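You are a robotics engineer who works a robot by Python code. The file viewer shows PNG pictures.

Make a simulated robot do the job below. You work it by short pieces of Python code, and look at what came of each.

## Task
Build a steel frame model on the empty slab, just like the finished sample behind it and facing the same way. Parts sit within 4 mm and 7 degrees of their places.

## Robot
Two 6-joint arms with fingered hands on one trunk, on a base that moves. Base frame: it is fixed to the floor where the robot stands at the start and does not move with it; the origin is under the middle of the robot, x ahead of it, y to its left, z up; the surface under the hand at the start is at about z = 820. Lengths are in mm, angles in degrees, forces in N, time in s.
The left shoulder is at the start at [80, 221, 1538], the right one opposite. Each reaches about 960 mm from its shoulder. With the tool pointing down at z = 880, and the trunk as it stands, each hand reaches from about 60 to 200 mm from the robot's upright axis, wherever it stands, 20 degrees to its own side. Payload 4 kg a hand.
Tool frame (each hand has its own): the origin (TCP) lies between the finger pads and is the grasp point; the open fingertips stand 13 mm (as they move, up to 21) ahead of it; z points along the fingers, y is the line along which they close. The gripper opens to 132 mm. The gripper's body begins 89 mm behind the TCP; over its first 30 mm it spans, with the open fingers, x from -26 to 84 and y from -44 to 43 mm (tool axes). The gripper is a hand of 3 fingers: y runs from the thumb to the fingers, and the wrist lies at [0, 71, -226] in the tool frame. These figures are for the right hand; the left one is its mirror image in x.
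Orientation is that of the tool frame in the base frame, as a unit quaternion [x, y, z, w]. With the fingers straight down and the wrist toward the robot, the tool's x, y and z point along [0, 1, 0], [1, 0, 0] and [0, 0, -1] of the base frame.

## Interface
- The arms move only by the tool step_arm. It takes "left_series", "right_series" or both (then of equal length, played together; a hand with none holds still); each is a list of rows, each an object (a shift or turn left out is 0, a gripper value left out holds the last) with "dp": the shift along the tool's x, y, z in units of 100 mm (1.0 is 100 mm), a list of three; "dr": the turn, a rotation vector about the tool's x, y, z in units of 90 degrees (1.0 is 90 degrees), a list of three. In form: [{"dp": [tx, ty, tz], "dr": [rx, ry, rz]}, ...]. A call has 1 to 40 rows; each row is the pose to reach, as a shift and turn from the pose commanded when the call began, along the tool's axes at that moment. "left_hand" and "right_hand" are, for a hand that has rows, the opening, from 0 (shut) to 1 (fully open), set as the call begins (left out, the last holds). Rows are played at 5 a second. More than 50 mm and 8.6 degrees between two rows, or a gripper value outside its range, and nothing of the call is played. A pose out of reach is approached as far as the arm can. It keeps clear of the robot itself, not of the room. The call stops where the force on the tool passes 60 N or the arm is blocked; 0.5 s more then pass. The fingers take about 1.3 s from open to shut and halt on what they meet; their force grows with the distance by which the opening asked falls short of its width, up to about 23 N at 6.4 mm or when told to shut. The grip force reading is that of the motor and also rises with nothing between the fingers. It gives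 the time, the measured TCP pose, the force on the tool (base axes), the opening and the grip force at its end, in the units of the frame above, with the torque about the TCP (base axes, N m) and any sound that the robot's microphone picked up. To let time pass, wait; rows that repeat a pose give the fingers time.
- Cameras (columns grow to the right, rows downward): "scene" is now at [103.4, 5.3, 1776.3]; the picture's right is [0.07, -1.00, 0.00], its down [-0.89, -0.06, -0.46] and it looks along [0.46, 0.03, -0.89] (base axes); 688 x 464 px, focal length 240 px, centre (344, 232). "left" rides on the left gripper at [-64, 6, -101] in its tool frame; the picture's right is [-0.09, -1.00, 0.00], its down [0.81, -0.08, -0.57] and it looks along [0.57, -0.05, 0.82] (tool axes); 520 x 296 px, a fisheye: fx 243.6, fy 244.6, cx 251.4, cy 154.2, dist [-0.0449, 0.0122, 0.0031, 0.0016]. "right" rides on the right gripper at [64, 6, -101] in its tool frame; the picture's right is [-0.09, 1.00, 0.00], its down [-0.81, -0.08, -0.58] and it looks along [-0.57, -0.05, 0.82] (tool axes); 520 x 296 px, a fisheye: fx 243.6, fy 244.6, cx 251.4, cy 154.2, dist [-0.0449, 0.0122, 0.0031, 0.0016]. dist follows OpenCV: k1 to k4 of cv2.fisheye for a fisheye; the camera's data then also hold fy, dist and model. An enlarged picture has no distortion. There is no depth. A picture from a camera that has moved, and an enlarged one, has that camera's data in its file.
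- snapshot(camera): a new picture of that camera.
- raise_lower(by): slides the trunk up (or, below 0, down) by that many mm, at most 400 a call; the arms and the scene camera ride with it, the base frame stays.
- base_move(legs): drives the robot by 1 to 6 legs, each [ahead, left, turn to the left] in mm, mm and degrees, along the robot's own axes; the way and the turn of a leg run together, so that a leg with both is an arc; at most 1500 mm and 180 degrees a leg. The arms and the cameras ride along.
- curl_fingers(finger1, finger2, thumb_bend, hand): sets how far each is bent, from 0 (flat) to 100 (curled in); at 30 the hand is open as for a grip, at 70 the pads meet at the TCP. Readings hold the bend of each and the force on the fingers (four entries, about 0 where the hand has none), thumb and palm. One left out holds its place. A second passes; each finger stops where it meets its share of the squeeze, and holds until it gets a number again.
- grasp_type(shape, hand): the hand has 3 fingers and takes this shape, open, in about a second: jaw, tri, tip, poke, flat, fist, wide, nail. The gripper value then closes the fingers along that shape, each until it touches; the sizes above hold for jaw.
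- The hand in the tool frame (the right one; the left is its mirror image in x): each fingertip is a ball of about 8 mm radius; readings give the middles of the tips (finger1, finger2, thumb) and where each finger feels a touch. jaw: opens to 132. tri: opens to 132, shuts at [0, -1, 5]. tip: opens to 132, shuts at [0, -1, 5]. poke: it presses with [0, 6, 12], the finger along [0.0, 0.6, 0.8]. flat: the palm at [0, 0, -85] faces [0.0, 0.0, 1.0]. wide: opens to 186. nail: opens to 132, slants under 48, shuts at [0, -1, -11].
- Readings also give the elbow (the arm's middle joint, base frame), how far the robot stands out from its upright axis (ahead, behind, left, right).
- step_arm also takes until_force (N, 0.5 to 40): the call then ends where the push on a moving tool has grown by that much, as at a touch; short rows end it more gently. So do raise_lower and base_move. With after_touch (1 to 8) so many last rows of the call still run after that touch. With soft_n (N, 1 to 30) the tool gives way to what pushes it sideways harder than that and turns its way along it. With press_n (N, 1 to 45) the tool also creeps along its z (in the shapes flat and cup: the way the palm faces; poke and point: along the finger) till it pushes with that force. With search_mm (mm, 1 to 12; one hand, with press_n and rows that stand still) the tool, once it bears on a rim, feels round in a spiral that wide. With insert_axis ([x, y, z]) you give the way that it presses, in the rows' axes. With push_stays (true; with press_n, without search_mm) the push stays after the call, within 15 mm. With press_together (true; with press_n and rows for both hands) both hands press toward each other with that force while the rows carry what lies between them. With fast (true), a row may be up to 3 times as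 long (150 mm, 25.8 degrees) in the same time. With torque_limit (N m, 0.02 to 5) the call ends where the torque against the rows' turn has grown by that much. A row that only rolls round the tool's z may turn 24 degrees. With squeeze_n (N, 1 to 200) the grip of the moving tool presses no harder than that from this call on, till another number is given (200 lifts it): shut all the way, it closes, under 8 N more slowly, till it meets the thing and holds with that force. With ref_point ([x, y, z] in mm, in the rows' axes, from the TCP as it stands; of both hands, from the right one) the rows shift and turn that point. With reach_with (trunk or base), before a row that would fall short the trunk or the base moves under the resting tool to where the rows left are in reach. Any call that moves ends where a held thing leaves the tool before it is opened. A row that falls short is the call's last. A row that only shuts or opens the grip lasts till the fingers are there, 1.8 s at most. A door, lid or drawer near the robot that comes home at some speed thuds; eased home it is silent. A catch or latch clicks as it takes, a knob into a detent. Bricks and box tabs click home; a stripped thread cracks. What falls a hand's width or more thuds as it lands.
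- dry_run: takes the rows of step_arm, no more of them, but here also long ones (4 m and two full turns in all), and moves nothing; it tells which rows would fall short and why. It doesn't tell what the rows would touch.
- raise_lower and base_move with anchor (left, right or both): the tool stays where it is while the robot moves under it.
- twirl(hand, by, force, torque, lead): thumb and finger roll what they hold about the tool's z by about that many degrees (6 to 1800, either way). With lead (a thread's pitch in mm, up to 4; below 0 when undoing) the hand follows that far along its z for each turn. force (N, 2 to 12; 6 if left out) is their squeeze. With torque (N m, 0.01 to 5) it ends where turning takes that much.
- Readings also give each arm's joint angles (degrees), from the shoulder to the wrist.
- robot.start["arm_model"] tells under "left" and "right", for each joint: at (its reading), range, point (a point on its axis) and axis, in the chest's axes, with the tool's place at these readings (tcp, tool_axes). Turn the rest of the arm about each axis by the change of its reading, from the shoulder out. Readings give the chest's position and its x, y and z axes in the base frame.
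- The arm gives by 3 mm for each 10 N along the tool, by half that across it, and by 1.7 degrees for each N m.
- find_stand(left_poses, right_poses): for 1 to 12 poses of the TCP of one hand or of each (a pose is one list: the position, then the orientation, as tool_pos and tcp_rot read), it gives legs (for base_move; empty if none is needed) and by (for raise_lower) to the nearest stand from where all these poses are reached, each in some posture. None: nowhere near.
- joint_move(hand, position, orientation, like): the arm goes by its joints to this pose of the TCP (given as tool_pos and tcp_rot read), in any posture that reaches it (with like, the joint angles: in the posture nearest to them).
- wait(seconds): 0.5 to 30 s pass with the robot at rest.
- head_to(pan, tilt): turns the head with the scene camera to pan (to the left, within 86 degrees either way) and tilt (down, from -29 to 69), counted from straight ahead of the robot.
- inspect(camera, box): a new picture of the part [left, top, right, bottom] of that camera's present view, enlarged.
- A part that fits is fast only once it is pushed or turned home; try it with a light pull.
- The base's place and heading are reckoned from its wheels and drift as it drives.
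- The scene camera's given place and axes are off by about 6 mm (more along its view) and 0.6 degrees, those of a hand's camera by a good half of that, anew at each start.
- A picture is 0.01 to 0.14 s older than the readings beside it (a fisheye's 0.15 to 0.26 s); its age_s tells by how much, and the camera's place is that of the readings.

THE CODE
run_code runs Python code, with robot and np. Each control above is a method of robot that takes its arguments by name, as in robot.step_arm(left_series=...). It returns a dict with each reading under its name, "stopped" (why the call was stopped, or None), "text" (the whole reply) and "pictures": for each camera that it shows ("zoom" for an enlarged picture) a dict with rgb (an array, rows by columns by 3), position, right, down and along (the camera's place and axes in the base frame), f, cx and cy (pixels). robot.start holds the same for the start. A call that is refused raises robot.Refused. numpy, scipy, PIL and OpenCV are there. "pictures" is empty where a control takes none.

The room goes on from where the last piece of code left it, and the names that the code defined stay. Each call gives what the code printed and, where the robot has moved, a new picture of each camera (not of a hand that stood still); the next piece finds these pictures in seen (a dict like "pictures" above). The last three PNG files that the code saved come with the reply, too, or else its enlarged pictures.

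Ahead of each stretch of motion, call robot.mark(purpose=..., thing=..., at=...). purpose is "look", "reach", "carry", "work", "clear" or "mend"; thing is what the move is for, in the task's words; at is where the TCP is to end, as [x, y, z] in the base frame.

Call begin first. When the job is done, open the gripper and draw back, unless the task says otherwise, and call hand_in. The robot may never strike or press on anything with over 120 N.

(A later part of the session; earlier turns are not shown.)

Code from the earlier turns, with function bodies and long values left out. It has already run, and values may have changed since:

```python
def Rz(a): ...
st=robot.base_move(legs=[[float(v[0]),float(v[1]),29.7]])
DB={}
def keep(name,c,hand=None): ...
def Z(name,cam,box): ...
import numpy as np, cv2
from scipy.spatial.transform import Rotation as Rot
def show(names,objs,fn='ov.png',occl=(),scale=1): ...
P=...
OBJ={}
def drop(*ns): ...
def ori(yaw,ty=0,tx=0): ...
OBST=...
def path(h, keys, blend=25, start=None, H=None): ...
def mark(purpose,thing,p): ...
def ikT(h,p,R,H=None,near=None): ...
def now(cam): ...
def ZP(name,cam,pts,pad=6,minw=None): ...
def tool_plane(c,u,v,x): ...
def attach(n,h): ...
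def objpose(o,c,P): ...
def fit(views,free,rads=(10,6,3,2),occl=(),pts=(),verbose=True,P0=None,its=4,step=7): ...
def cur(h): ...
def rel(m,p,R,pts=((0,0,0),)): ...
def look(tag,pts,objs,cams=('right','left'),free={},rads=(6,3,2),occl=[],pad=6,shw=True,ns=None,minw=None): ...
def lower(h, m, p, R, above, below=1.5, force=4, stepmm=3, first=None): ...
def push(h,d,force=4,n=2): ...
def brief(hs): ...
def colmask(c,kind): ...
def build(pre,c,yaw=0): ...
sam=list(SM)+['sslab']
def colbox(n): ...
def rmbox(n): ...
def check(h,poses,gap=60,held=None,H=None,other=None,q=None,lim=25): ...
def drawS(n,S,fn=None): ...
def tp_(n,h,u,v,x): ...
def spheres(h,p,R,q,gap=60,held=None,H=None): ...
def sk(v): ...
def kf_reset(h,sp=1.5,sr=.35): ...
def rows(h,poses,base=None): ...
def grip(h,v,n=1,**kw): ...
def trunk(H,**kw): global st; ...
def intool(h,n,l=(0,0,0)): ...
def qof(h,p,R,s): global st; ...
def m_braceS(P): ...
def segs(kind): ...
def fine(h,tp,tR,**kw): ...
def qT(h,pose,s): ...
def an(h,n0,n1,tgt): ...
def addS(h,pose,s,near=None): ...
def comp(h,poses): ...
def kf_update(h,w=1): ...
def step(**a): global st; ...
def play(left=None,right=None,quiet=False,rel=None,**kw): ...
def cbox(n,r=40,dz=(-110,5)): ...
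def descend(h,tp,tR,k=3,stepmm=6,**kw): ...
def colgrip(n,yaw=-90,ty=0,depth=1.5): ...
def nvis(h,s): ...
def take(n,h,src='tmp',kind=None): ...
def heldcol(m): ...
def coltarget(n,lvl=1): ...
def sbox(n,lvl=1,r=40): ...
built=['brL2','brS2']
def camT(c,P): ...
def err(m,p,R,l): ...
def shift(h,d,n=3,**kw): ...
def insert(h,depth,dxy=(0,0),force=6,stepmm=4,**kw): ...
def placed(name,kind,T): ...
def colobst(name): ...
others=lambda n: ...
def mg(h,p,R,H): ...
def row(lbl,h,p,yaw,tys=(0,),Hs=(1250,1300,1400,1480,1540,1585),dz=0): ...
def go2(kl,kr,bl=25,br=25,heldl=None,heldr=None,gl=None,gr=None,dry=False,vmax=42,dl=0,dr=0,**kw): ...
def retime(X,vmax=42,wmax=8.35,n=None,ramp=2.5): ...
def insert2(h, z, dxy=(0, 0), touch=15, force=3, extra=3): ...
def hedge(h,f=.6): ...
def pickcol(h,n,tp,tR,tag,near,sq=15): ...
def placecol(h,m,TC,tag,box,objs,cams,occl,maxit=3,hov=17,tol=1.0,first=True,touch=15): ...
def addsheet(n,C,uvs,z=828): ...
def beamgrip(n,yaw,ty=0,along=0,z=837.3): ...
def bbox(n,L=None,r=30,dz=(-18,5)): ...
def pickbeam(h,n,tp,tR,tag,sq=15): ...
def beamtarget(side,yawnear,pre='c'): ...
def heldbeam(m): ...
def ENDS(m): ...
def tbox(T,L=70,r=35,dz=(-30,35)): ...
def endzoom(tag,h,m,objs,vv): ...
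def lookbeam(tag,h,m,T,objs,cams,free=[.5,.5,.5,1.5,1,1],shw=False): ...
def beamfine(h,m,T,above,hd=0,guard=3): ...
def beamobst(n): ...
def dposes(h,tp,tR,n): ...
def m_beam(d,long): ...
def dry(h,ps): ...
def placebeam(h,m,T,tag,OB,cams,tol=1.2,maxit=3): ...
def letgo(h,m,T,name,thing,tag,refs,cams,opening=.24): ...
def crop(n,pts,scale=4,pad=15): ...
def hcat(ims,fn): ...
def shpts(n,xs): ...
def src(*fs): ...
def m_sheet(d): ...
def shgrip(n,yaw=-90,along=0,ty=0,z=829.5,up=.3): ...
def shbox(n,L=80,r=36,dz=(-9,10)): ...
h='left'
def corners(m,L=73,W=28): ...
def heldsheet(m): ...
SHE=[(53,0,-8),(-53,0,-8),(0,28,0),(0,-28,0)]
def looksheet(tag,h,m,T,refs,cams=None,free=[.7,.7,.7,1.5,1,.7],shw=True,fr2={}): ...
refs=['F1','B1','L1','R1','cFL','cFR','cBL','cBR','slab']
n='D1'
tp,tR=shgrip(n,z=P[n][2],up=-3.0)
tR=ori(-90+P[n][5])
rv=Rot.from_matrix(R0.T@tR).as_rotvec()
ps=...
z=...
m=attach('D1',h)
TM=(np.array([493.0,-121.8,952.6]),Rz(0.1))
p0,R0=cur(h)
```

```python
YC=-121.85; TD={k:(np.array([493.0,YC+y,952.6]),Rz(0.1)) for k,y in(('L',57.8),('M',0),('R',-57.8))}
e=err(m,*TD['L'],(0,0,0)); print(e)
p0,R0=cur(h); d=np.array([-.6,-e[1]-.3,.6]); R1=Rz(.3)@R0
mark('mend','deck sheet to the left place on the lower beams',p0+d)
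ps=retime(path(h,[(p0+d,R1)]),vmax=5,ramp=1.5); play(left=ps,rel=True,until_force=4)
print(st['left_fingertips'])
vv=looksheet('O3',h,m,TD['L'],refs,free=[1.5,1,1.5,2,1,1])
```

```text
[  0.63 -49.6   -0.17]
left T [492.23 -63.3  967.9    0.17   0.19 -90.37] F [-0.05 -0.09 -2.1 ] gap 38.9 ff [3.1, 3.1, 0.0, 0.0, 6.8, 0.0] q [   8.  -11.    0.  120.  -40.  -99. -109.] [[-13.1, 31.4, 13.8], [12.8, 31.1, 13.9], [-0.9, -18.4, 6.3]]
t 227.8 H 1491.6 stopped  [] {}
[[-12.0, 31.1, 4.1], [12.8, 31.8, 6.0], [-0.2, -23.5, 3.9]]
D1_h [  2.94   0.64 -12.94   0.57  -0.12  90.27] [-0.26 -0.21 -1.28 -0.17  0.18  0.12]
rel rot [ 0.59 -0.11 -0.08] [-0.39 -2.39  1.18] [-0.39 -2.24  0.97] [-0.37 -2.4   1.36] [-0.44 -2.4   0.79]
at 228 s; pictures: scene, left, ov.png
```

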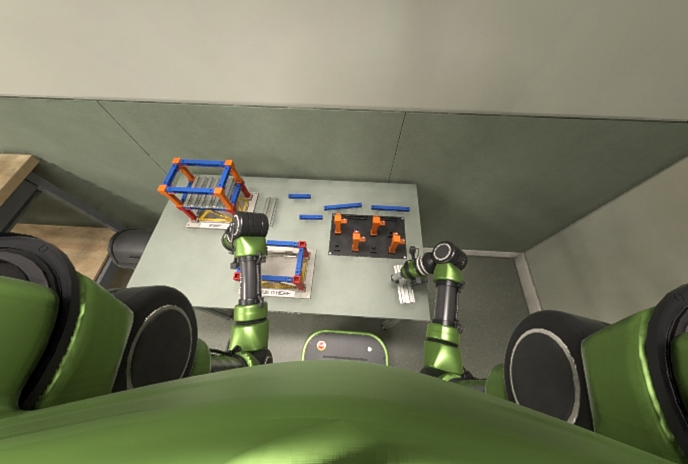

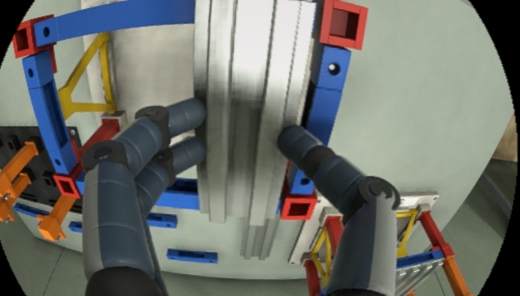

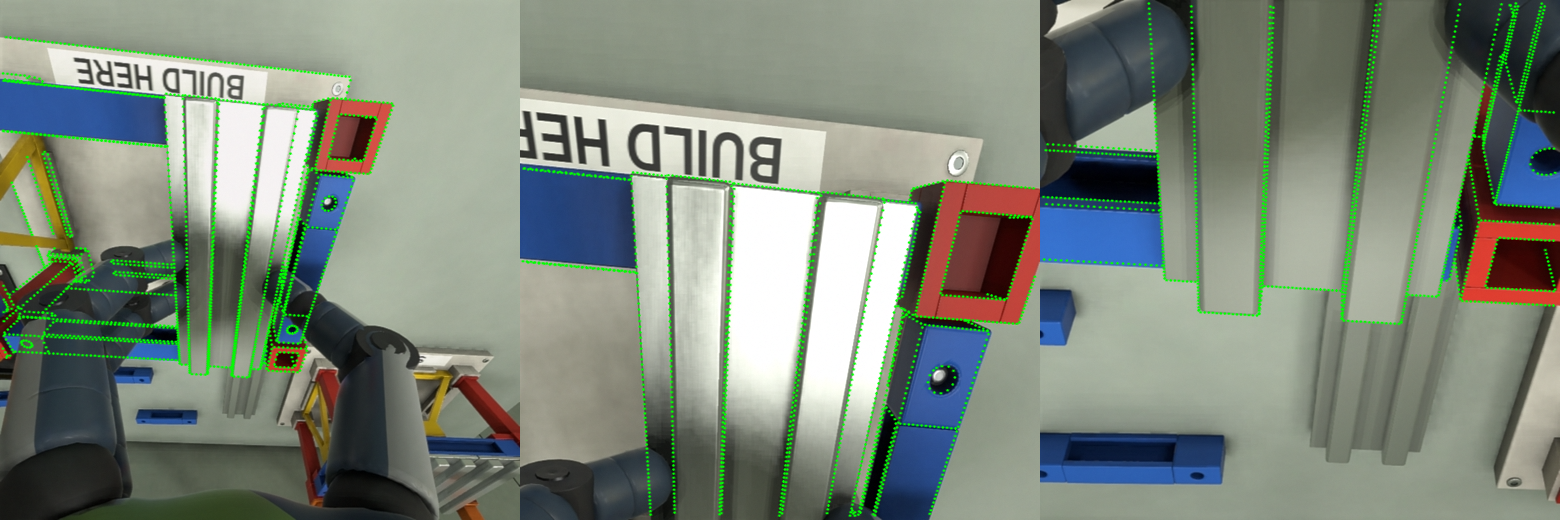

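```python
P['dsheet'][2]=3
for n_,y in(('SshL',58),('SshM',0),('SshR',-58)): P[n_][:]=[763.5,178+y,952.6,0,0,0]
vs={'s2_sam':sam}
fit(vs,{**{n_:[2,2,0,0,0,.3] for n_ in('SshL','SshM','SshR')}},rads=(4,3,2))
print([P[k][1] for k in('SrFL','SrFR','SrBL','SrBR')])
shift(h,[0.2,2.7,-1.3],n=3,until_force=4); brief([h])
vv=looksheet('O4',h,m,TD['L'],refs,free=[1,1,1,1,1,1])
```

```text
s2_sam 0.34
SshL [762.34 236.14 952.6    0.     0.     0.12] +- [0.24 0.08 0.09]
SshM [761.98 177.94 952.6    0.     0.    -0.06] +- [0.24 0.09 0.1 ]
SshR [761.86 120.02 952.6    0.     0.    -0.01] +- [0.23 0.1  0.12]
[np.float64(277.80688738987965), np.float64(77.92782516382489), np.float64(277.79025418114486), np.float64(77.89009875502857)]
left T [492.49 -62.64 967.6    0.17   0.19 -90.37] F [-0.6  -0.24 -0.8 ] gap 38.9 ff [3.1, 3.6, 0.0, 0.1, 6.7, 0.0] q [   9.  -11.    0.  120.  -40.  -99. -109.] [[-12.4, 31.4, 14.1], [11.4, 30.4, 15.1], [0.2, -17.9, 5.9]]
t 228.5 H 1491.6 stopped  [] {}
D1_h [  2.93   0.99 -12.99   0.67   0.03  90.28] [-0.21  0.93 -1.1  -0.15  0.12  0.04]
rel rot [ 0.72 -0.02 -0.15] [ 0.27 -0.62  0.94] [ 0.27 -0.35  0.89] [ 0.34 -0.59  1.27] [ 0.2  -0.58  0.57]
at 229 s; pictures: scene, ov.png
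```

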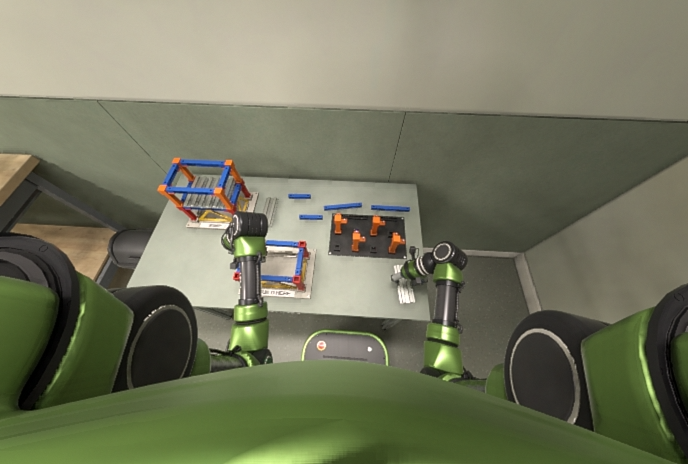

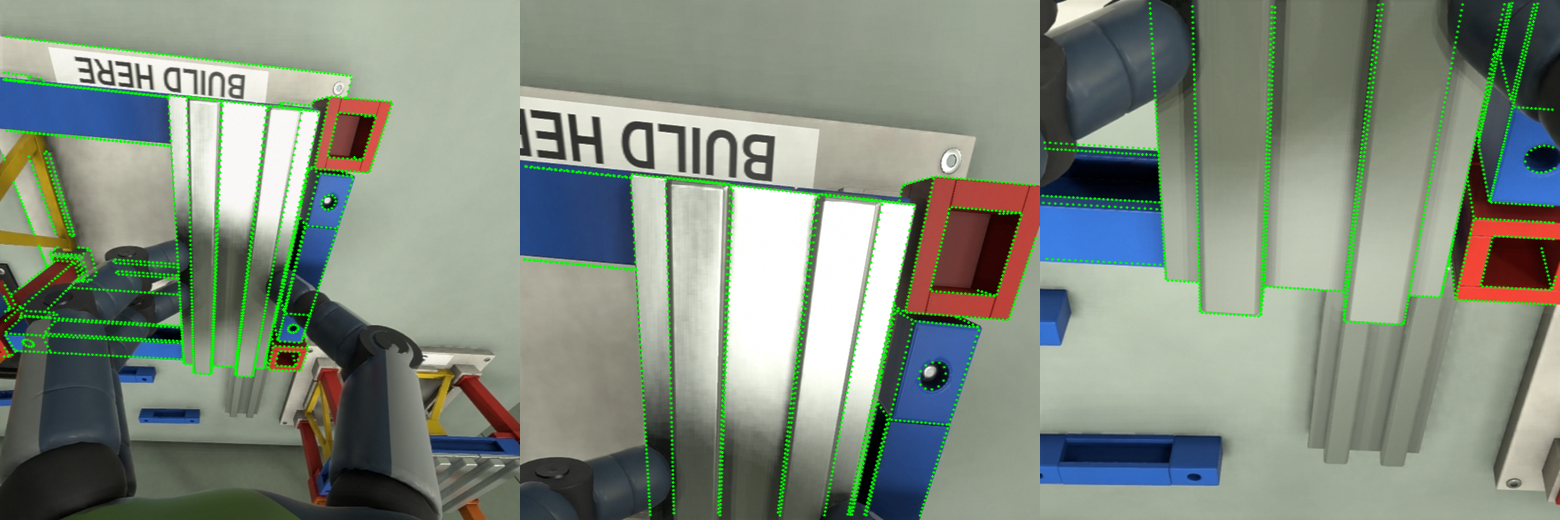

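```python
TD={k:(np.array([493.0,YC+y,952.6]),Rz(0.1)) for k,y in(('L',58),('M',0),('R',-58))}
mark('clear','deck sheet',cur(h)[0]+[0,0,30]); grip(h,.42)
drop(m); P['D1'][:]=[493,YC+57.4,952.6,0,0,0]; built.append('D1')
vv=look('O5',tbox(TD['L'],90,60),['D1']+refs,cams=(h,),occl=built,free={'D1':[1,1,1,1,1,1]},rads=(6,3,2)); rel('D1',*TD['L'],SHE)
def sheetobst(n):
    x=P[n]; OBST[n]=(x[0]-73,x[0]+73,x[1]-28,x[1]+28,x[2]-8,x[2]); OBST[n+'r']=(x[0]-73,x[0]+73,x[1]-20,x[1]+20,x[2],x[2]+8)
sheetobst('D1')
for al in(0,-10,-20): row('shB%d'%al,'left',shgrip('shB',along=al)[0],-91,Hs=(1450,1470,1492),dz=60)
```

```text
left T [491.49 -62.18 963.7    0.17   0.19 -90.37] F [ 0.27 -0.73 -0.4 ] gap 56.7 ff [0.0, 0.1, 0.0, 0.1, 0.0, 0.0] q [   9.  -11.    0.  120.  -40.  -99. -109.] 
t 229.7 H 1491.6 stopped  [] {}
[[-12.2, 35.5, 5.4], [11.6, 36.8, 5.9], [-0.9, -36.6, 4.0]]
lO5/D1 238/320 0.50; lO5/F1 13/90 1.58; lO5/B1 33/125 0.74; lO5/L1 84/135 0.55; lO5/R1 2/10 1.19; lO5/cFL 59/73 0.43; lO5/cBL 24/31 0.28; lO5/cBR 37/81 0.79; lO5/slab 122/187 0.29
n_left_229.7 [ 1.14  1.14  1.06 -0.15  0.18  0.  ] +- [0.07 0.1  0.15 0.05 0.05 0.04]
D1 [493.47 -63.82 952.73  -0.21  -0.04   0.04] +- [0.12 0.11 0.27 0.45 0.25 0.08]
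rel rot [-0.21 -0.04 -0.06] [ 0.48 -0.05  0.17] [0.48 0.06 0.1 ] [0.5  0.03 0.03] [0.44 0.03 0.24]
shB0      l yaw -91 ty 0 1450:29(45,-90) 1470:31(38,-87) 1492:25(27,-81)
shB-10    l yaw -91 ty 0 1450:28(49,-91) 1470:30(43,-88) 1492:33(35,-84)
shB-20    l yaw -91 ty 0 1450:27(53,-92) 1470:29(48,-90) 1492:33(40,-86)
at 230 s; pictures: scene, left, ov.png
```

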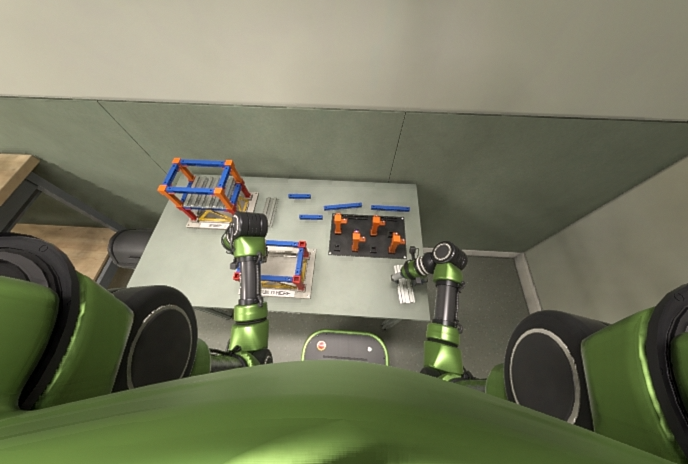

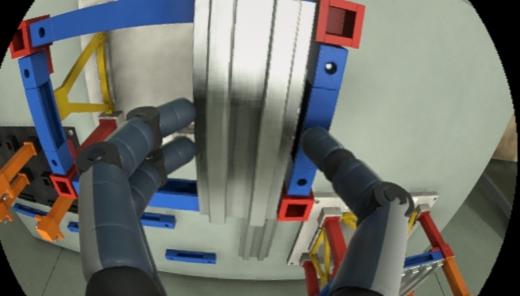

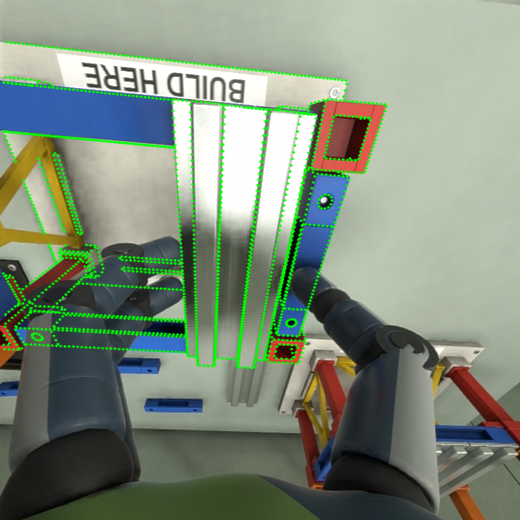

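```python
mark('reach','deck sheet',shgrip('shR')[0])
st=robot.grasp_type(shape='nail',hand='right'); brief(['right']); print(st['right_fingertips'],st['right_bend'])
grip('right',.35); print(st['right_bend'])
P['shR'][2]=829; 
vv=look('P',shbox('shR'),['shR'],cams=('right','scene'),free={'shR':[1.5,1.5,.7,0,0,1]},rads=(8,4,2))
```

```text
right T [ 470.08 -608.25  866.3     0.07    0.22  -83.33] F [ 0.77  0.14 -0.4 ] gap 131.4 ff [0.1, 0.0, 0.0, 0.1, 0.0, 0.1] q [  11.  -13.    0.  105.   39. -103.   77.] 
t 230.6 H 1491.6 stopped  [] {}
[[12.4, 74.4, 5.0], [-12.0, 74.5, 6.0], [0.2, -74.3, 2.8]] [30.0, 30.0, 30.0]
right T [ 470.08 -608.25  866.3     0.07    0.22  -83.33] F [-0.78 -0.36  0.  ] gap 45.3 ff [0.1, 0.0, 0.0, 0.0, 0.0, 0.0] q [  11.  -13.    0.  105.   39. -103.   77.] 
t 233.2 H 1491.6 stopped  [] {}
[[12.2, 31.1, -10.1], [-11.5, 30.8, -9.6], [-0.4, -32.0, -11.6]]
[60.0, 60.0, 48.0]
rP/shR 407/573 0.40; sP/shR 183/294 0.38
n_right_233.2 [ 0.29 -0.12 -0.2  -0.02 -0.03  0.01] +- [0.66 0.66 0.52 0.09 0.09 0.08]
n_scene_233.2 [-0.07  0.16  0.1   0.02  0.01 -0.01] +- [0.73 0.73 0.75 0.06 0.06 0.08]
shR [ 471.36 -608.01  829.07    0.      0.      6.89] +- [0.69 0.66 0.52 0.08]
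at 233 s; pictures: scene, right, ov.png
```

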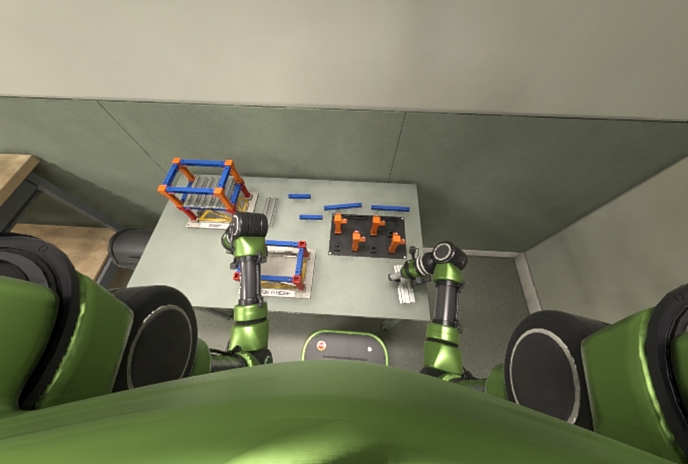

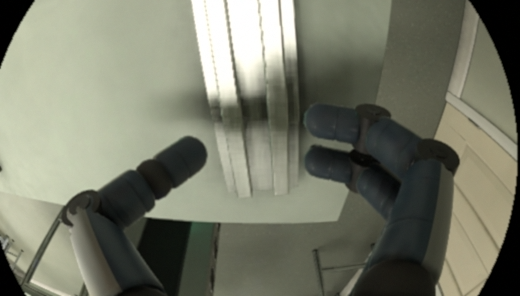

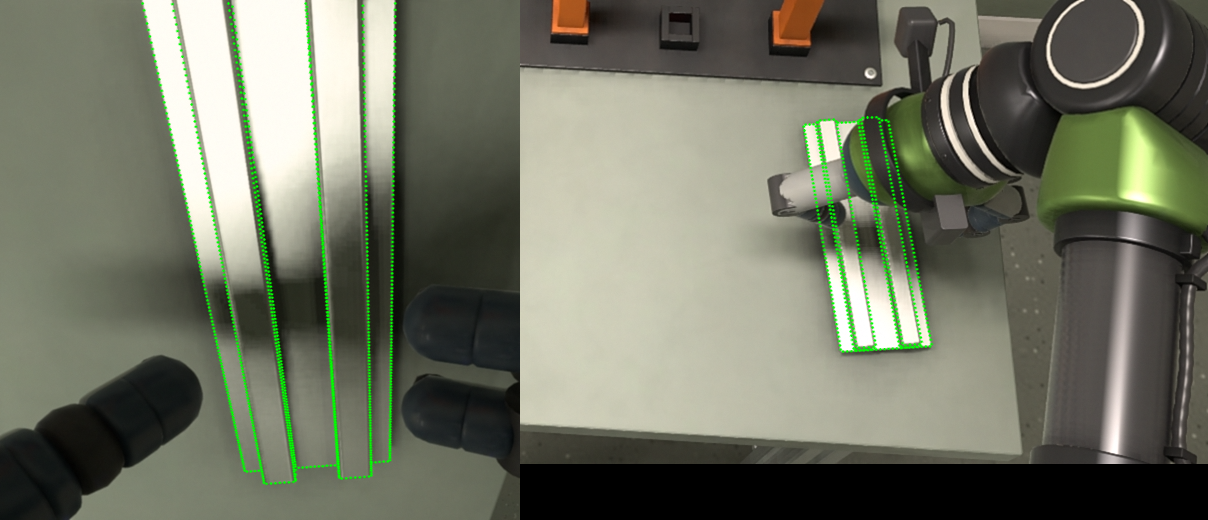

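```python
c=Z('rP2','right',[60,80,260,260]); c2=Z('rP3','right',[280,80,480,260])
hcat([cv2.resize(x['rgb'],None,fx=1.5,fy=1.5,interpolation=cv2.INTER_CUBIC) for x in(c,c2)],'a.png')
c=keep('rnow',now('right'),'right')
for lbl,u,v,x in(('thumb tip',190,152,0),('thumb mid',158,177,0),('thumb knuckle',82,207,9),('f tip',323,121,12),('f mid',372,112,20),('f knuckle',432,155,21)):
    print(lbl,tool_plane(c,u,v,x))
```

```text
thumb tip [  0.   -31.38  -9.18]
thumb mid [ -0.   -42.91 -26.69]
thumb knuckle [  9.   -66.41 -54.  ]
f tip [ 12.    30.68 -11.76]
f mid [ 20.    49.38 -21.04]
f knuckle [ 21.    57.87 -53.68]
at 233 s; pictures: a.png
```

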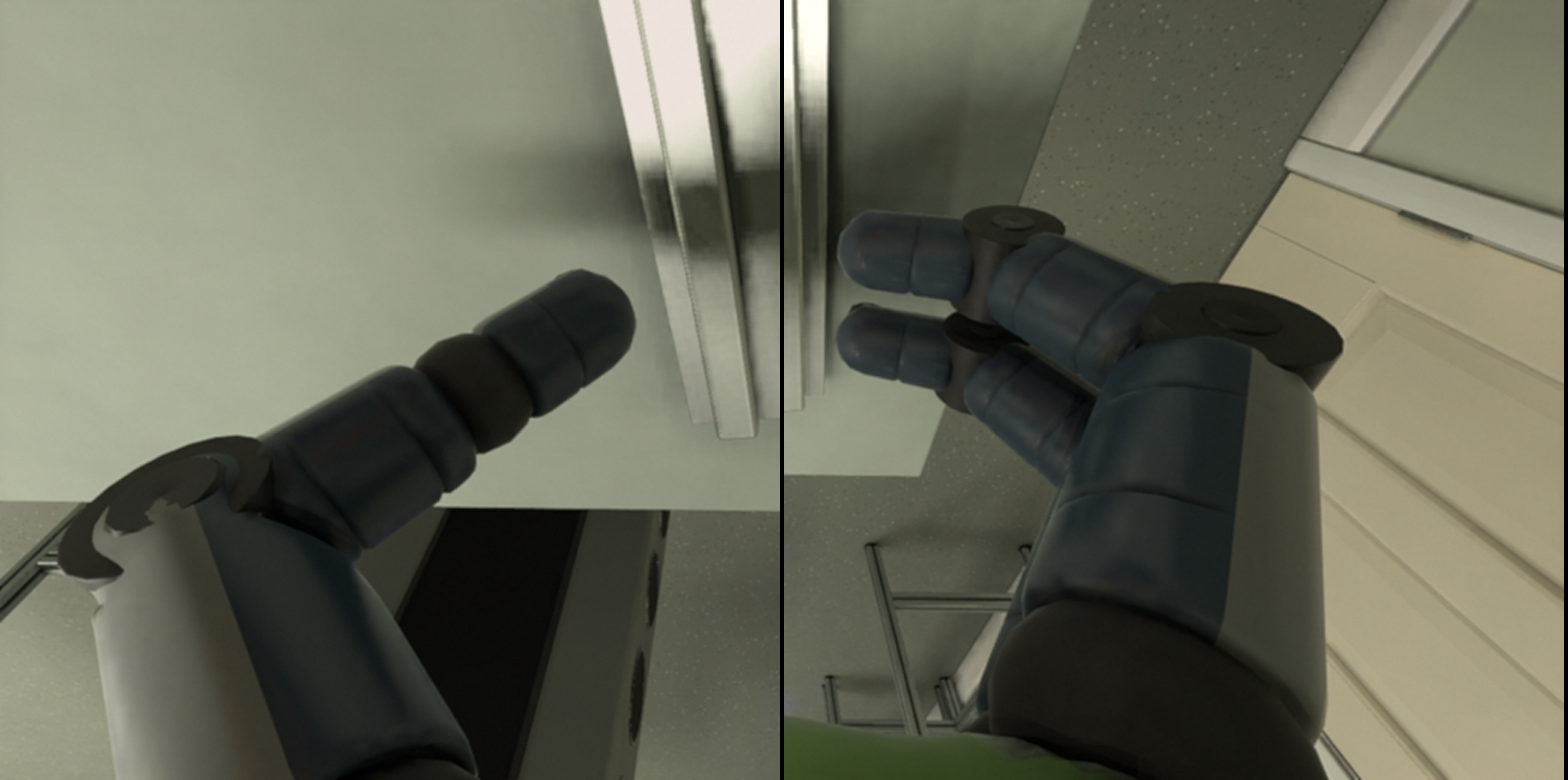

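```python
def dryH(h,p,R,H):
    dz=st['chest position'][2]-H; p0,R0=cur(h); tp=np.array(p,float)+[0,0,dz]
    ps=retime(path(h,[(tp,R)])); t=robot.dry_run(**{h+'_series':rows(h,ps[:40],cur(h))})['text'].split('\n')[0]; print(H,int(mg(h,np.array(p,float),R,H)),ikT(h,np.array(p,float),R,H)[1].round(),t[:160])
for k in 'MR':
    for H in(1492,1540,1582):
        for dz in(0,35):
            print(k,dz,end=' '); dryH('left',TD[k][0]+[0,0,-1.6+dz],ori(-90,0,-1.5),H)
```

```text
M 0 1492 10 [  -1.  -11.    0.  118.  -40. -104. -100.] every row is in reach
M 35 1492 6 [  -1.  -10.    0.  123.  -41. -109. -104.] every row is in reach
M 0 1540 17 [ -1. -12.   0. 111. -39. -98. -94.] every row is in reach
M 35 1540 12 [  -1.  -11.    0.  116.  -40. -102.  -98.] every row is in reach
M 0 1582 22 [ -1. -12.   0. 104. -39. -92. -90.] every row is in reach
M 35 1582 18 [ -1. -12.   0. 110. -39. -97. -94.] every row is in reach
R 0 1492 4 [ -12.  -10.    0.  117.  -41. -111.  -91.] every row is in reach
R 35 1492 0 [ -12.   -9.    0.  122.  -43. -115.  -96.] every row is in reach
R 0 1540 10 [ -12.  -11.    0.  110.  -39. -105.  -86.] every row is in reach
R 35 1540 5 [ -12.  -10.    0.  115.  -40. -109.  -90.] every row is in reach
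R 0 1582 15 [-12. -11.   0. 103. -38. -99. -81.] every row is in reach
R 35 1582 11 [ -12.  -11.    0.  109.  -39. -104.  -85.] every row is in reach
at 233 s; pictures: scene
```

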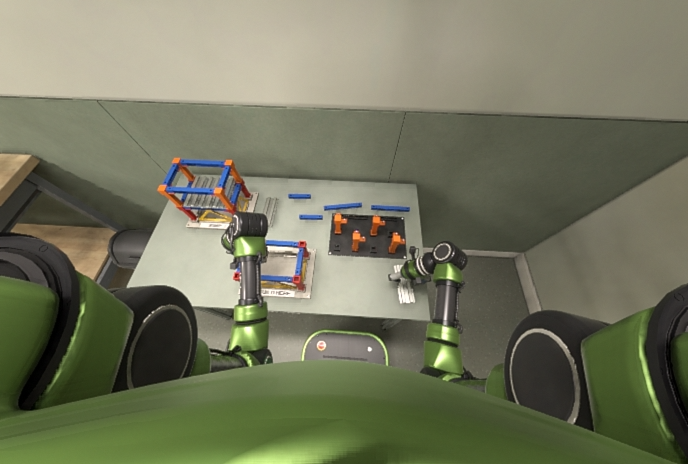

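```python
def nailgrip(n,yaw=-90,z=829.0,dz=0,along=0):
    w=P[n][5]; Rg=ori(yaw+w,0,-1.5); c=np.r_[P[n][:2],z+dz]+Rz(w)@[along,0,0]
    return c-Rg@[0,-.5,-2.4],Rg
h='left'; n='shB'; P[n][2]=829
fit({'s2_shB':[n]},{n:[2,2,0,0,0,1]},rads=(6,3,2))
tp,tR=nailgrip(n); print(tp)
p0,R0=cur(h); kl=[(p0+[8,0,40],R0),(np.array([660,-45,985.]),tR),(tp+[-5,-10,70],tR)]
ps=retime(path(h,kl,blend=30)); check(h,ps,57)
if dry(h,ps+[(tp-[0,0,4],tR)]):
    mark('reach','deck sheet',tp); play(left=ps)
    check(h,[cur(h)],132)
```

```text
s2_shB/shB 182/226 0.45
shB [761.42 -27.09 829.     0.     0.    -1.02] +- [0.25 0.08 0.11]
[761.41 -27.65 826.61]
left 11 rows; joint margin 11@2 dq 12 end q [  8.  32.   0.  52. -39. -80. -93.] {'L1': (9, 0), 'D1': (7, 0), 'D1r': (8, 0), 'sample': (43, 10)}
left hand would fall short: row 12 (row 12: the arm is stretched; short by 4.0 mm and 0.0 degrees; the last pose is in reach with the trunk moved by -100.0 mm; with reach_with the robot looks for a place from which the rows are in reach)
at 233 s; pictures: scene
```

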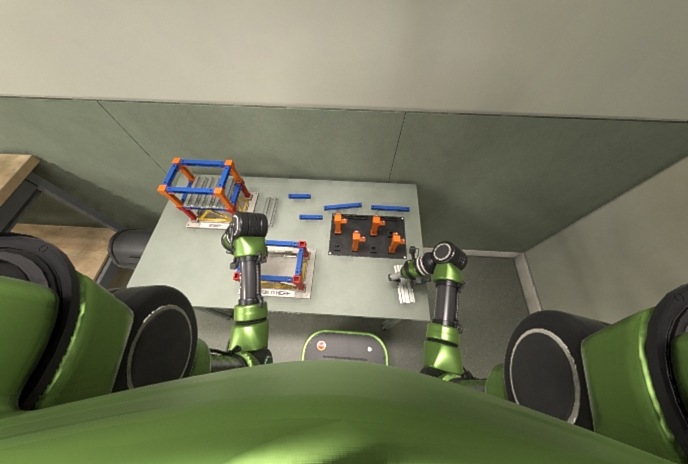

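```python
row('shB','left',tp-[0,0,3],-91,Hs=(1450,1460,1464,1470))
kl=[(p0+[8,0,40],R0),(np.array([660,-45,990.]),tR),(tp+[-3,-10,85],tR)]
ps=retime(path(h,kl,blend=30)); check(h,ps,57)
assert dry(h,ps)
mark('reach','deck sheet',tp); play(left=ps)
m_,b_=check(h,[cur(h)],140); assert b_.get('sample',(50,))[0]>8
st=robot.grasp_type(shape='nail',hand='left')
trunk(1464)
vv=look('Q',shbox('shR'),['shR'],cams=('right',),free={},rads=(8,4,2)); print(intool('right','shR'))
```

```text
shB       l yaw -91 ty 0 1450:37(39,-87) 1460:33(35,-85) 1464:31(33,-84) 1470:27(29,-82)
left 11 rows; joint margin 11@2 dq 11 end q [  8.  32.   0.  55. -39. -82. -95.] {'L1': (9, 0), 'D1': (7, 0), 'D1r': (8, 0), 'sample': (43, 10)}
every row is in reach
left T [756.08 -36.82 910.9    0.1   -1.45 -90.84] F [-0.57 -0.59 -1.2 ] gap 56.2 ff [0.0, 0.0, 0.0, 0.0, 0.0, 0.1] q [  8.  31.   0.  56. -38. -83. -95.] 
t 236.1 H 1492.4 stopped  [] {}
left 1 rows; joint margin 32@0 dq 0 end q [  8.  31.   0.  56. -39. -83. -95.] {'sample': (20, 0)}
left T [757.22 -36.44 882.     0.1   -1.45 -90.84] F [ 0.04 -0.14  0.1 ] gap 131.4 ff [0.0, 0.0, 0.0, 0.0, 0.1, 0.0] q [  8.  32.   0.  56. -38. -82. -95.] 
right T [ 470.88 -607.44  839.6     0.07    0.22  -83.33] F [-0.38 -0.47 -0.9 ] gap 45.6 ff [0.2, 0.0, 0.1, 0.0, 0.0, 0.1] q [  11.  -13.    0.  105.   39. -103.   77.] 
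t 238.1 H 1463.9 stopped  [] {}
rQ/shR 362/575 0.57
n_right_238.1 [ 0.15 -0.23 -1.6  -0.08 -0.03 -0.15] +- [0.37 0.05 0.11 0.09 0.08 0.03]
[0.28 0.39 8.92]
at 238 s; pictures: scene, right, left, ov.png
```

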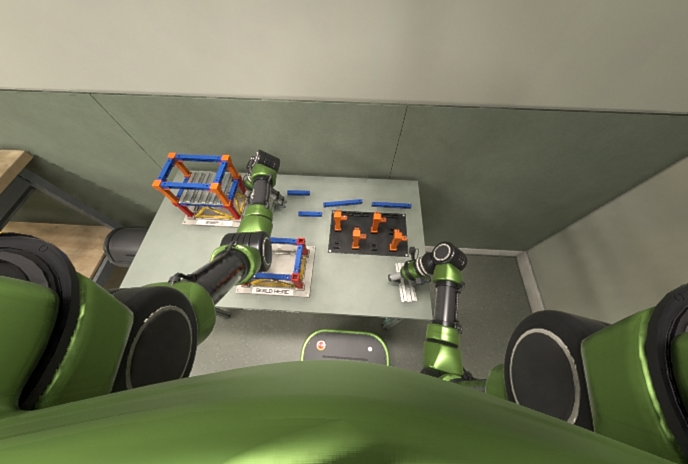

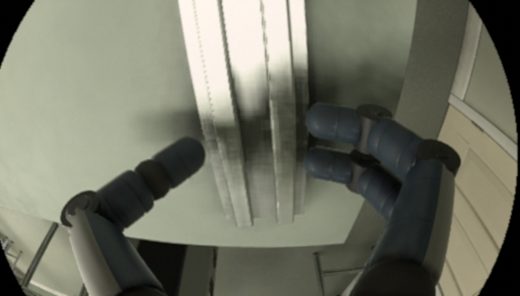

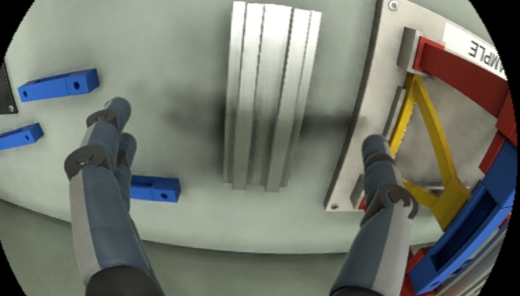

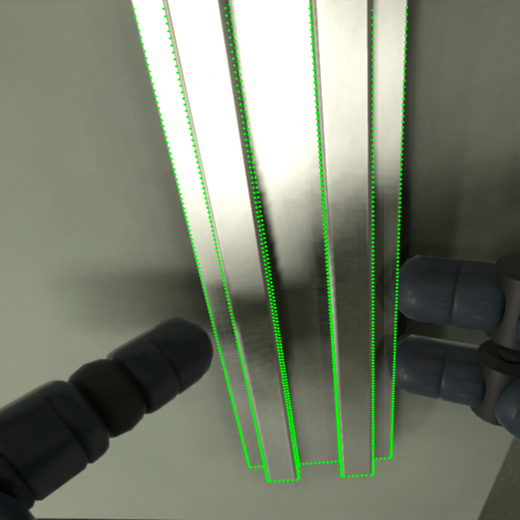

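```python
h='right'; n='shR'
tp,tR=nailgrip(n,dz=-3); mark('reach','deck sheet',tp)
descend(h,tp,tR,stepmm=2.5,until_force=2.5); print(st['right_fingertips'])
vv=look('Q1',shbox(n),[n],cams=(h,),rads=(8,4,2),shw=False); print(intool(h,n))
```

```text
right T [ 471.47 -607.43  826.9    -0.11   -1.41  -82.71] F [0.29 0.3  0.5 ] gap 46.4 ff [0.1, 0.1, 0.1, 0.1, 0.0, 0.0] q [  10.  -13.    0.  103.   37. -101.   76.] 
t 239.9 H 1463.8 stopped stopped in row 6 (right hand): the force on the tool changed by as much as was asked; the commanded pose now l [] {}
[[11.7, 31.0, -10.9], [-11.6, 31.4, -11.1], [-0.4, -32.0, -11.6]]
rQ1/shR 340/562 0.42
n_right_239.9 [ 0.1  -0.3  -0.94 -0.1  -0.   -0.17] +- [0.33 0.05 0.11 0.09 0.08 0.03]
[-0.25  0.33 -3.1 ]
at 240 s; pictures: scene, right, 650_zoom.png
```

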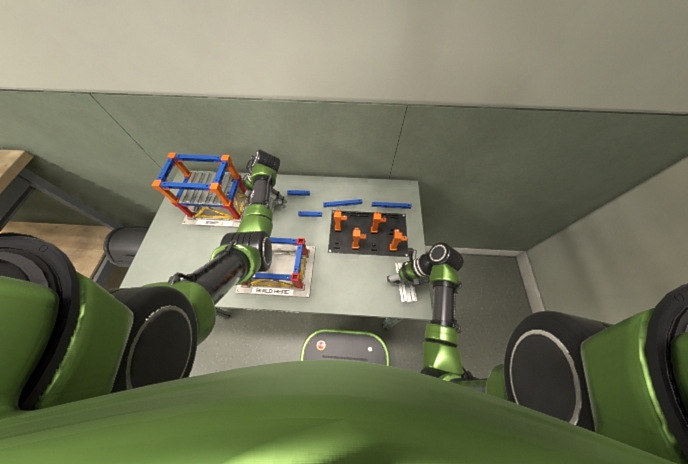

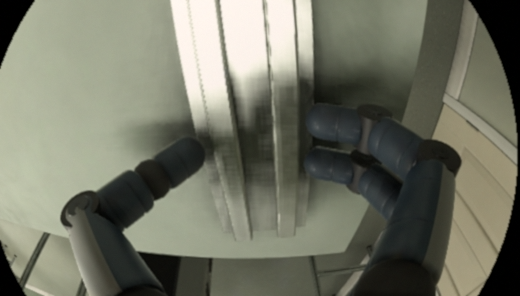

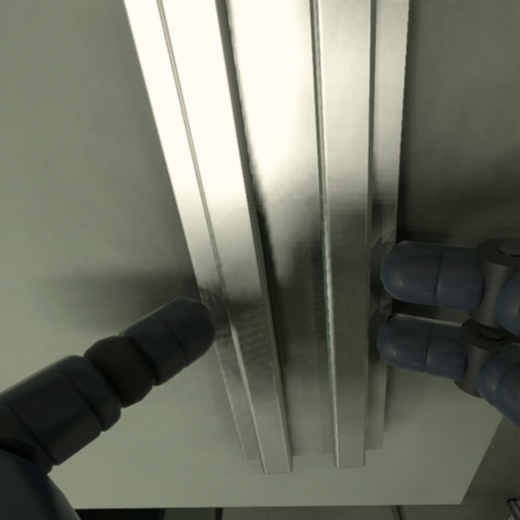

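```python
step(right_series=[dict(dp=[0,0,0])]*6,right_hand=0.0,squeeze_n=7,press_n=2); brief([h]); print(st['right_fingertips'],st['right_grip_force'])
m=attach(n,h); P[m][2]=2.8
def inhand(tag,h,m,free=[1.5,1.5,1.5,2,2,2],shw=True):
    p,R=objpose(m,dict(st=st),P); vv={}
    for s,xs in(('',(-80,80)),('a',(-80,-50)),('b',(50,80))):
        k=h[0]+tag+s
        try: ZP(k,h,shpts(m,xs),pad=4)
        except Exception as ex: print('no view',s); continue
        DB[k]['occl']=[]; vv[k]=[m]
    fit(vv,{m:free},rads=(8,5,3,2),verbose=False); print(m,np.array2string(P[m],precision=2),'t',st['time'])
    if shw: show(list(vv),vv,'ov.png')
inhand('Q2',h,m)
```

```text
right T [ 471.16 -607.37  827.     -0.18   -1.27  -82.82] F [-0.34 -0.38  1.4 ] gap 38.3 ff [3.4, 3.2, 0.0, 0.1, 8.0, 0.1] q [  10.  -13.    0.  103.   37. -101.   76.] [[11.8, 21.1, -10.8], [-12.2, 21.1, -10.1], [-1.3, -27.1, -1.8]]
t 241.9 H 1463.8 stopped  [] {}
[[11.9, 27.7, -10.1], [-12.2, 27.0, -11.4], [-0.2, -28.3, -12.6]] 7.3
shR_h [ 0.63  0.11  2.91  2.52 -0.2  89.98] t 241.9
at 242 s; pictures: scene, right, ov.png
```

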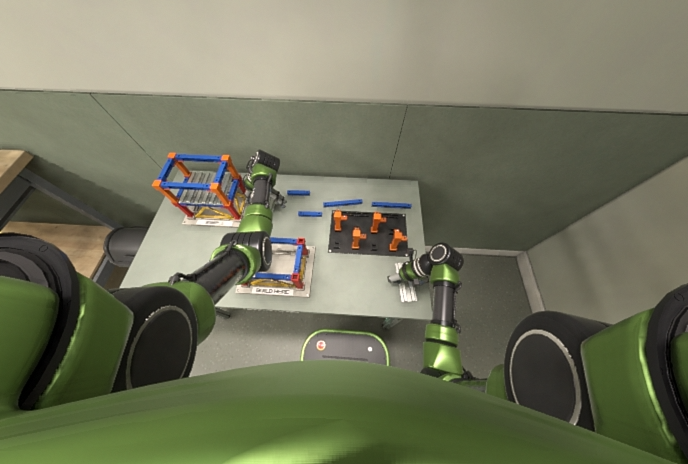

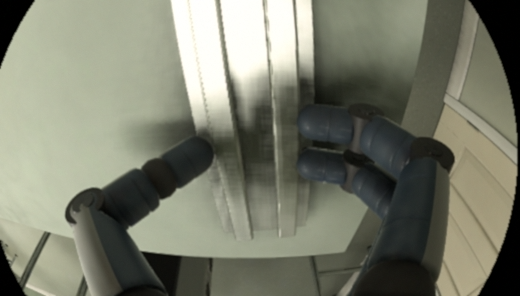

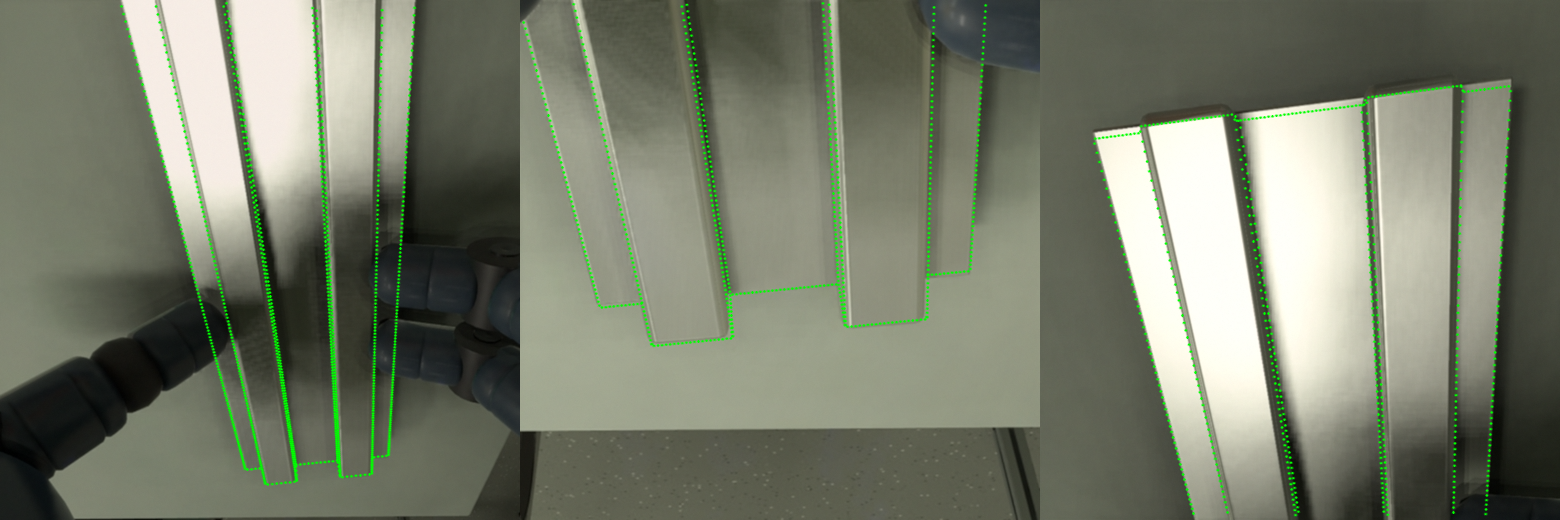

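```python
mr=m; mark('carry','deck sheet',cur(h)[0]+[0,0,7])
p0,R0=cur(h); play(right=[(p0+[0,0,z],R0) for z in(3,7,8)],rel=True); print(st['right_fingertips'])
P[mr][1]+=.7; inhand('Q3','right',mr,shw=False)
h='left'; n='shB'; tp,tR=nailgrip(n); mark('reach','deck sheet',tp)
ps=retime(path(h,[(tp+[0,0,14],tR)]),n=9,ramp=3); play(left=ps,rel=True,left_hand=.335); brief(['right']); print(st['right_fingertips'],st['left_fingertips'])
inhand('Q4','right',mr)
vv=look('Q4',shbox(n),[n],cams=(h,),free={n:[1.5,1.5,.5,0,0,1]},rads=(10,6,3,2),shw=False); print(intool(h,n))
```

```text
right T [ 471.42 -607.52  835.2    -0.11   -1.41  -82.82] F [-0.07 -0.53 -2.1 ] gap 38.2 ff [3.3, 3.1, 0.0, 0.1, 6.1, 0.1] q [  10.  -13.    0.  104.   37. -102.   77.] [[11.4, 20.2, -10.0], [-12.2, 21.3, -10.1], [-1.8, -27.3, -2.8]]
t 242.9 H 1463.9 stopped  [] {}
[[11.9, 27.7, -10.1], [-12.2, 27.0, -11.4], [-0.2, -28.3, -12.6]]
shR_h [ 0.6   0.8   2.69  2.12 -0.15 90.01] t 242.9
left T [761.25 -26.99 842.     0.13  -1.34 -90.84] F [-0.41  0.69  0.3 ] gap 45.1 ff [0.1, 0.1, 0.0, 0.1, 0.0, 0.0] q [  9.  35.   0.  42. -40. -74. -89.] 
t 245.9 H 1463.9 stopped  [] {}
right T [ 471.24 -607.42  835.3    -0.11   -1.41  -82.82] F [ 0.77  0.14 -1.2 ] gap 38.2 ff [3.2, 3.0, 0.0, 0.0, 6.1, 0.1] q [  10.  -13.    0.  104.   37. -102.   77.] [[11.9, 20.8, -10.6], [-11.7, 21.0, -10.1], [-1.0, -27.1, -2.1]]
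t 245.9 H 1463.9 stopped  [] {}
[[11.9, 27.7, -10.1], [-12.2, 27.0, -11.4], [-0.2, -28.3, -12.6]] [[-11.9, 29.6, -11.4], [11.5, 30.3, -10.5], [-0.2, -31.1, -12.1]]
shR_h [ 0.6   0.79  2.65  2.11 -0.16 90.01] t 245.9
lQ4/shB 450/575 0.37
n_left_245.9 [ 0.08 -0.17 -1.52 -0.02  0.17 -0.  ] +- [0.71 0.71 0.43 0.09 0.07 0.1 ]
shB [761.14 -26.48 829.59   0.     0.    -0.76] +- [0.71 0.71 0.42 0.1 ]
[-0.19 -0.93 10.87]
at 246 s; pictures: scene, right, left, ov.png
```

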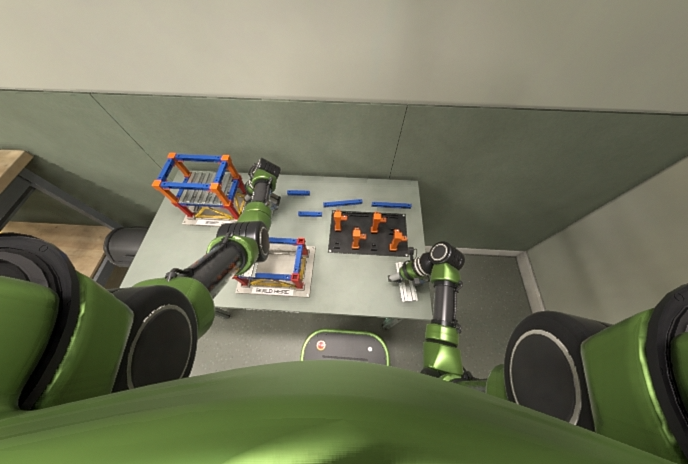

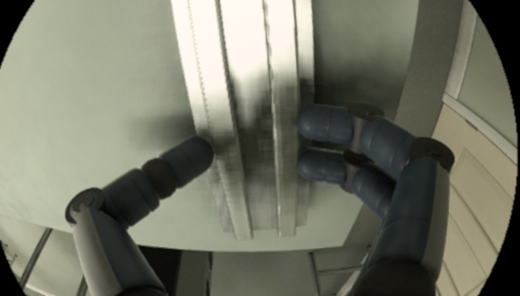

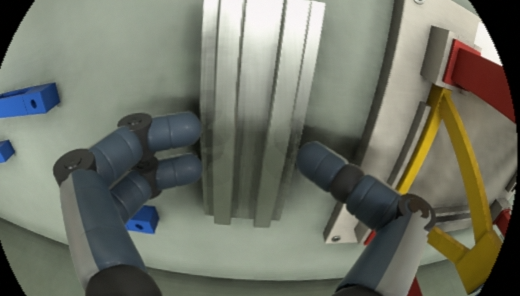

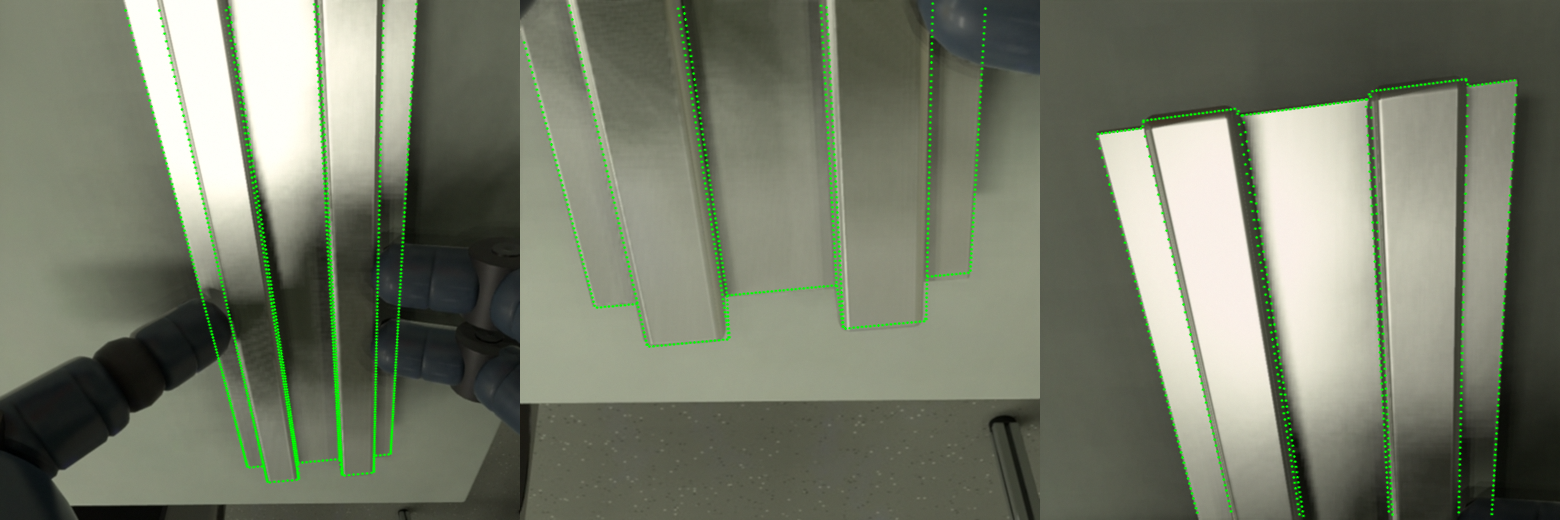

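```python
tp,tR=nailgrip(n,z=P[n][2],dz=-3.5)
descend(h,tp,tR,stepmm=2.5,until_force=2.5)
vv=look('Q5',shbox(n),[n],cams=(h,),rads=(8,4,2),shw=False); e=intool(h,n); print(e)
assert st['stopped'] and abs(e[1])<2 and e[2]<-1.5
step(left_series=[dict(dp=[0,0,0])]*5,left_hand=0.0,squeeze_n=7,press_n=2); brief([h]); print(st['left_fingertips'],st['left_grip_force'])
ml=attach(n,h); P[ml][2]=2.8
inhand('Q6',h,ml)
```

```text
left T [759.9  -26.33 827.1   -0.01  -1.42 -90.84] F [0.03 0.45 1.5 ] gap 45.1 ff [1.5, 0.1, 0.0, 0.1, 0.1, 0.1] q [  9.  37.   0.  36. -40. -71. -87.] [[-12.1, 26.1, -2.0], None, None]
t 247.9 H 1463.9 stopped stopped in row 7 (left hand): the force on the tool changed by as much as was asked; the commanded pose now li [] {}
lQ5/shB 413/572 0.37
n_left_247.9 [ 0.5  -0.54 -0.4  -0.02  0.13 -0.04] +- [0.04 0.02 0.08 0.09 0.07 0.03]
[ 0.73 -0.33 -2.9 ]
left T [759.54 -27.16 827.9    0.16  -1.22 -90.84] F [-0.97  1.13  2.5 ] gap 38.1 ff [3.2, 3.1, 0.1, 0.0, 7.5, 0.1] q [  9.  37.   0.  37. -41. -71. -86.] [[-12.0, 20.2, -10.3], [12.3, 19.7, -9.6], [-0.2, -28.3, -3.0]]
t 249.4 H 1463.9 stopped  [] {}
[[-12.6, 26.0, -10.7], [12.0, 26.2, -11.3], [0.8, -28.7, -12.0]] 7.0
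shB_h [ 0.09  0.68  2.46  1.32 -0.27 90.04] t 249.4
at 249 s; pictures: scene, left, ov.png
```

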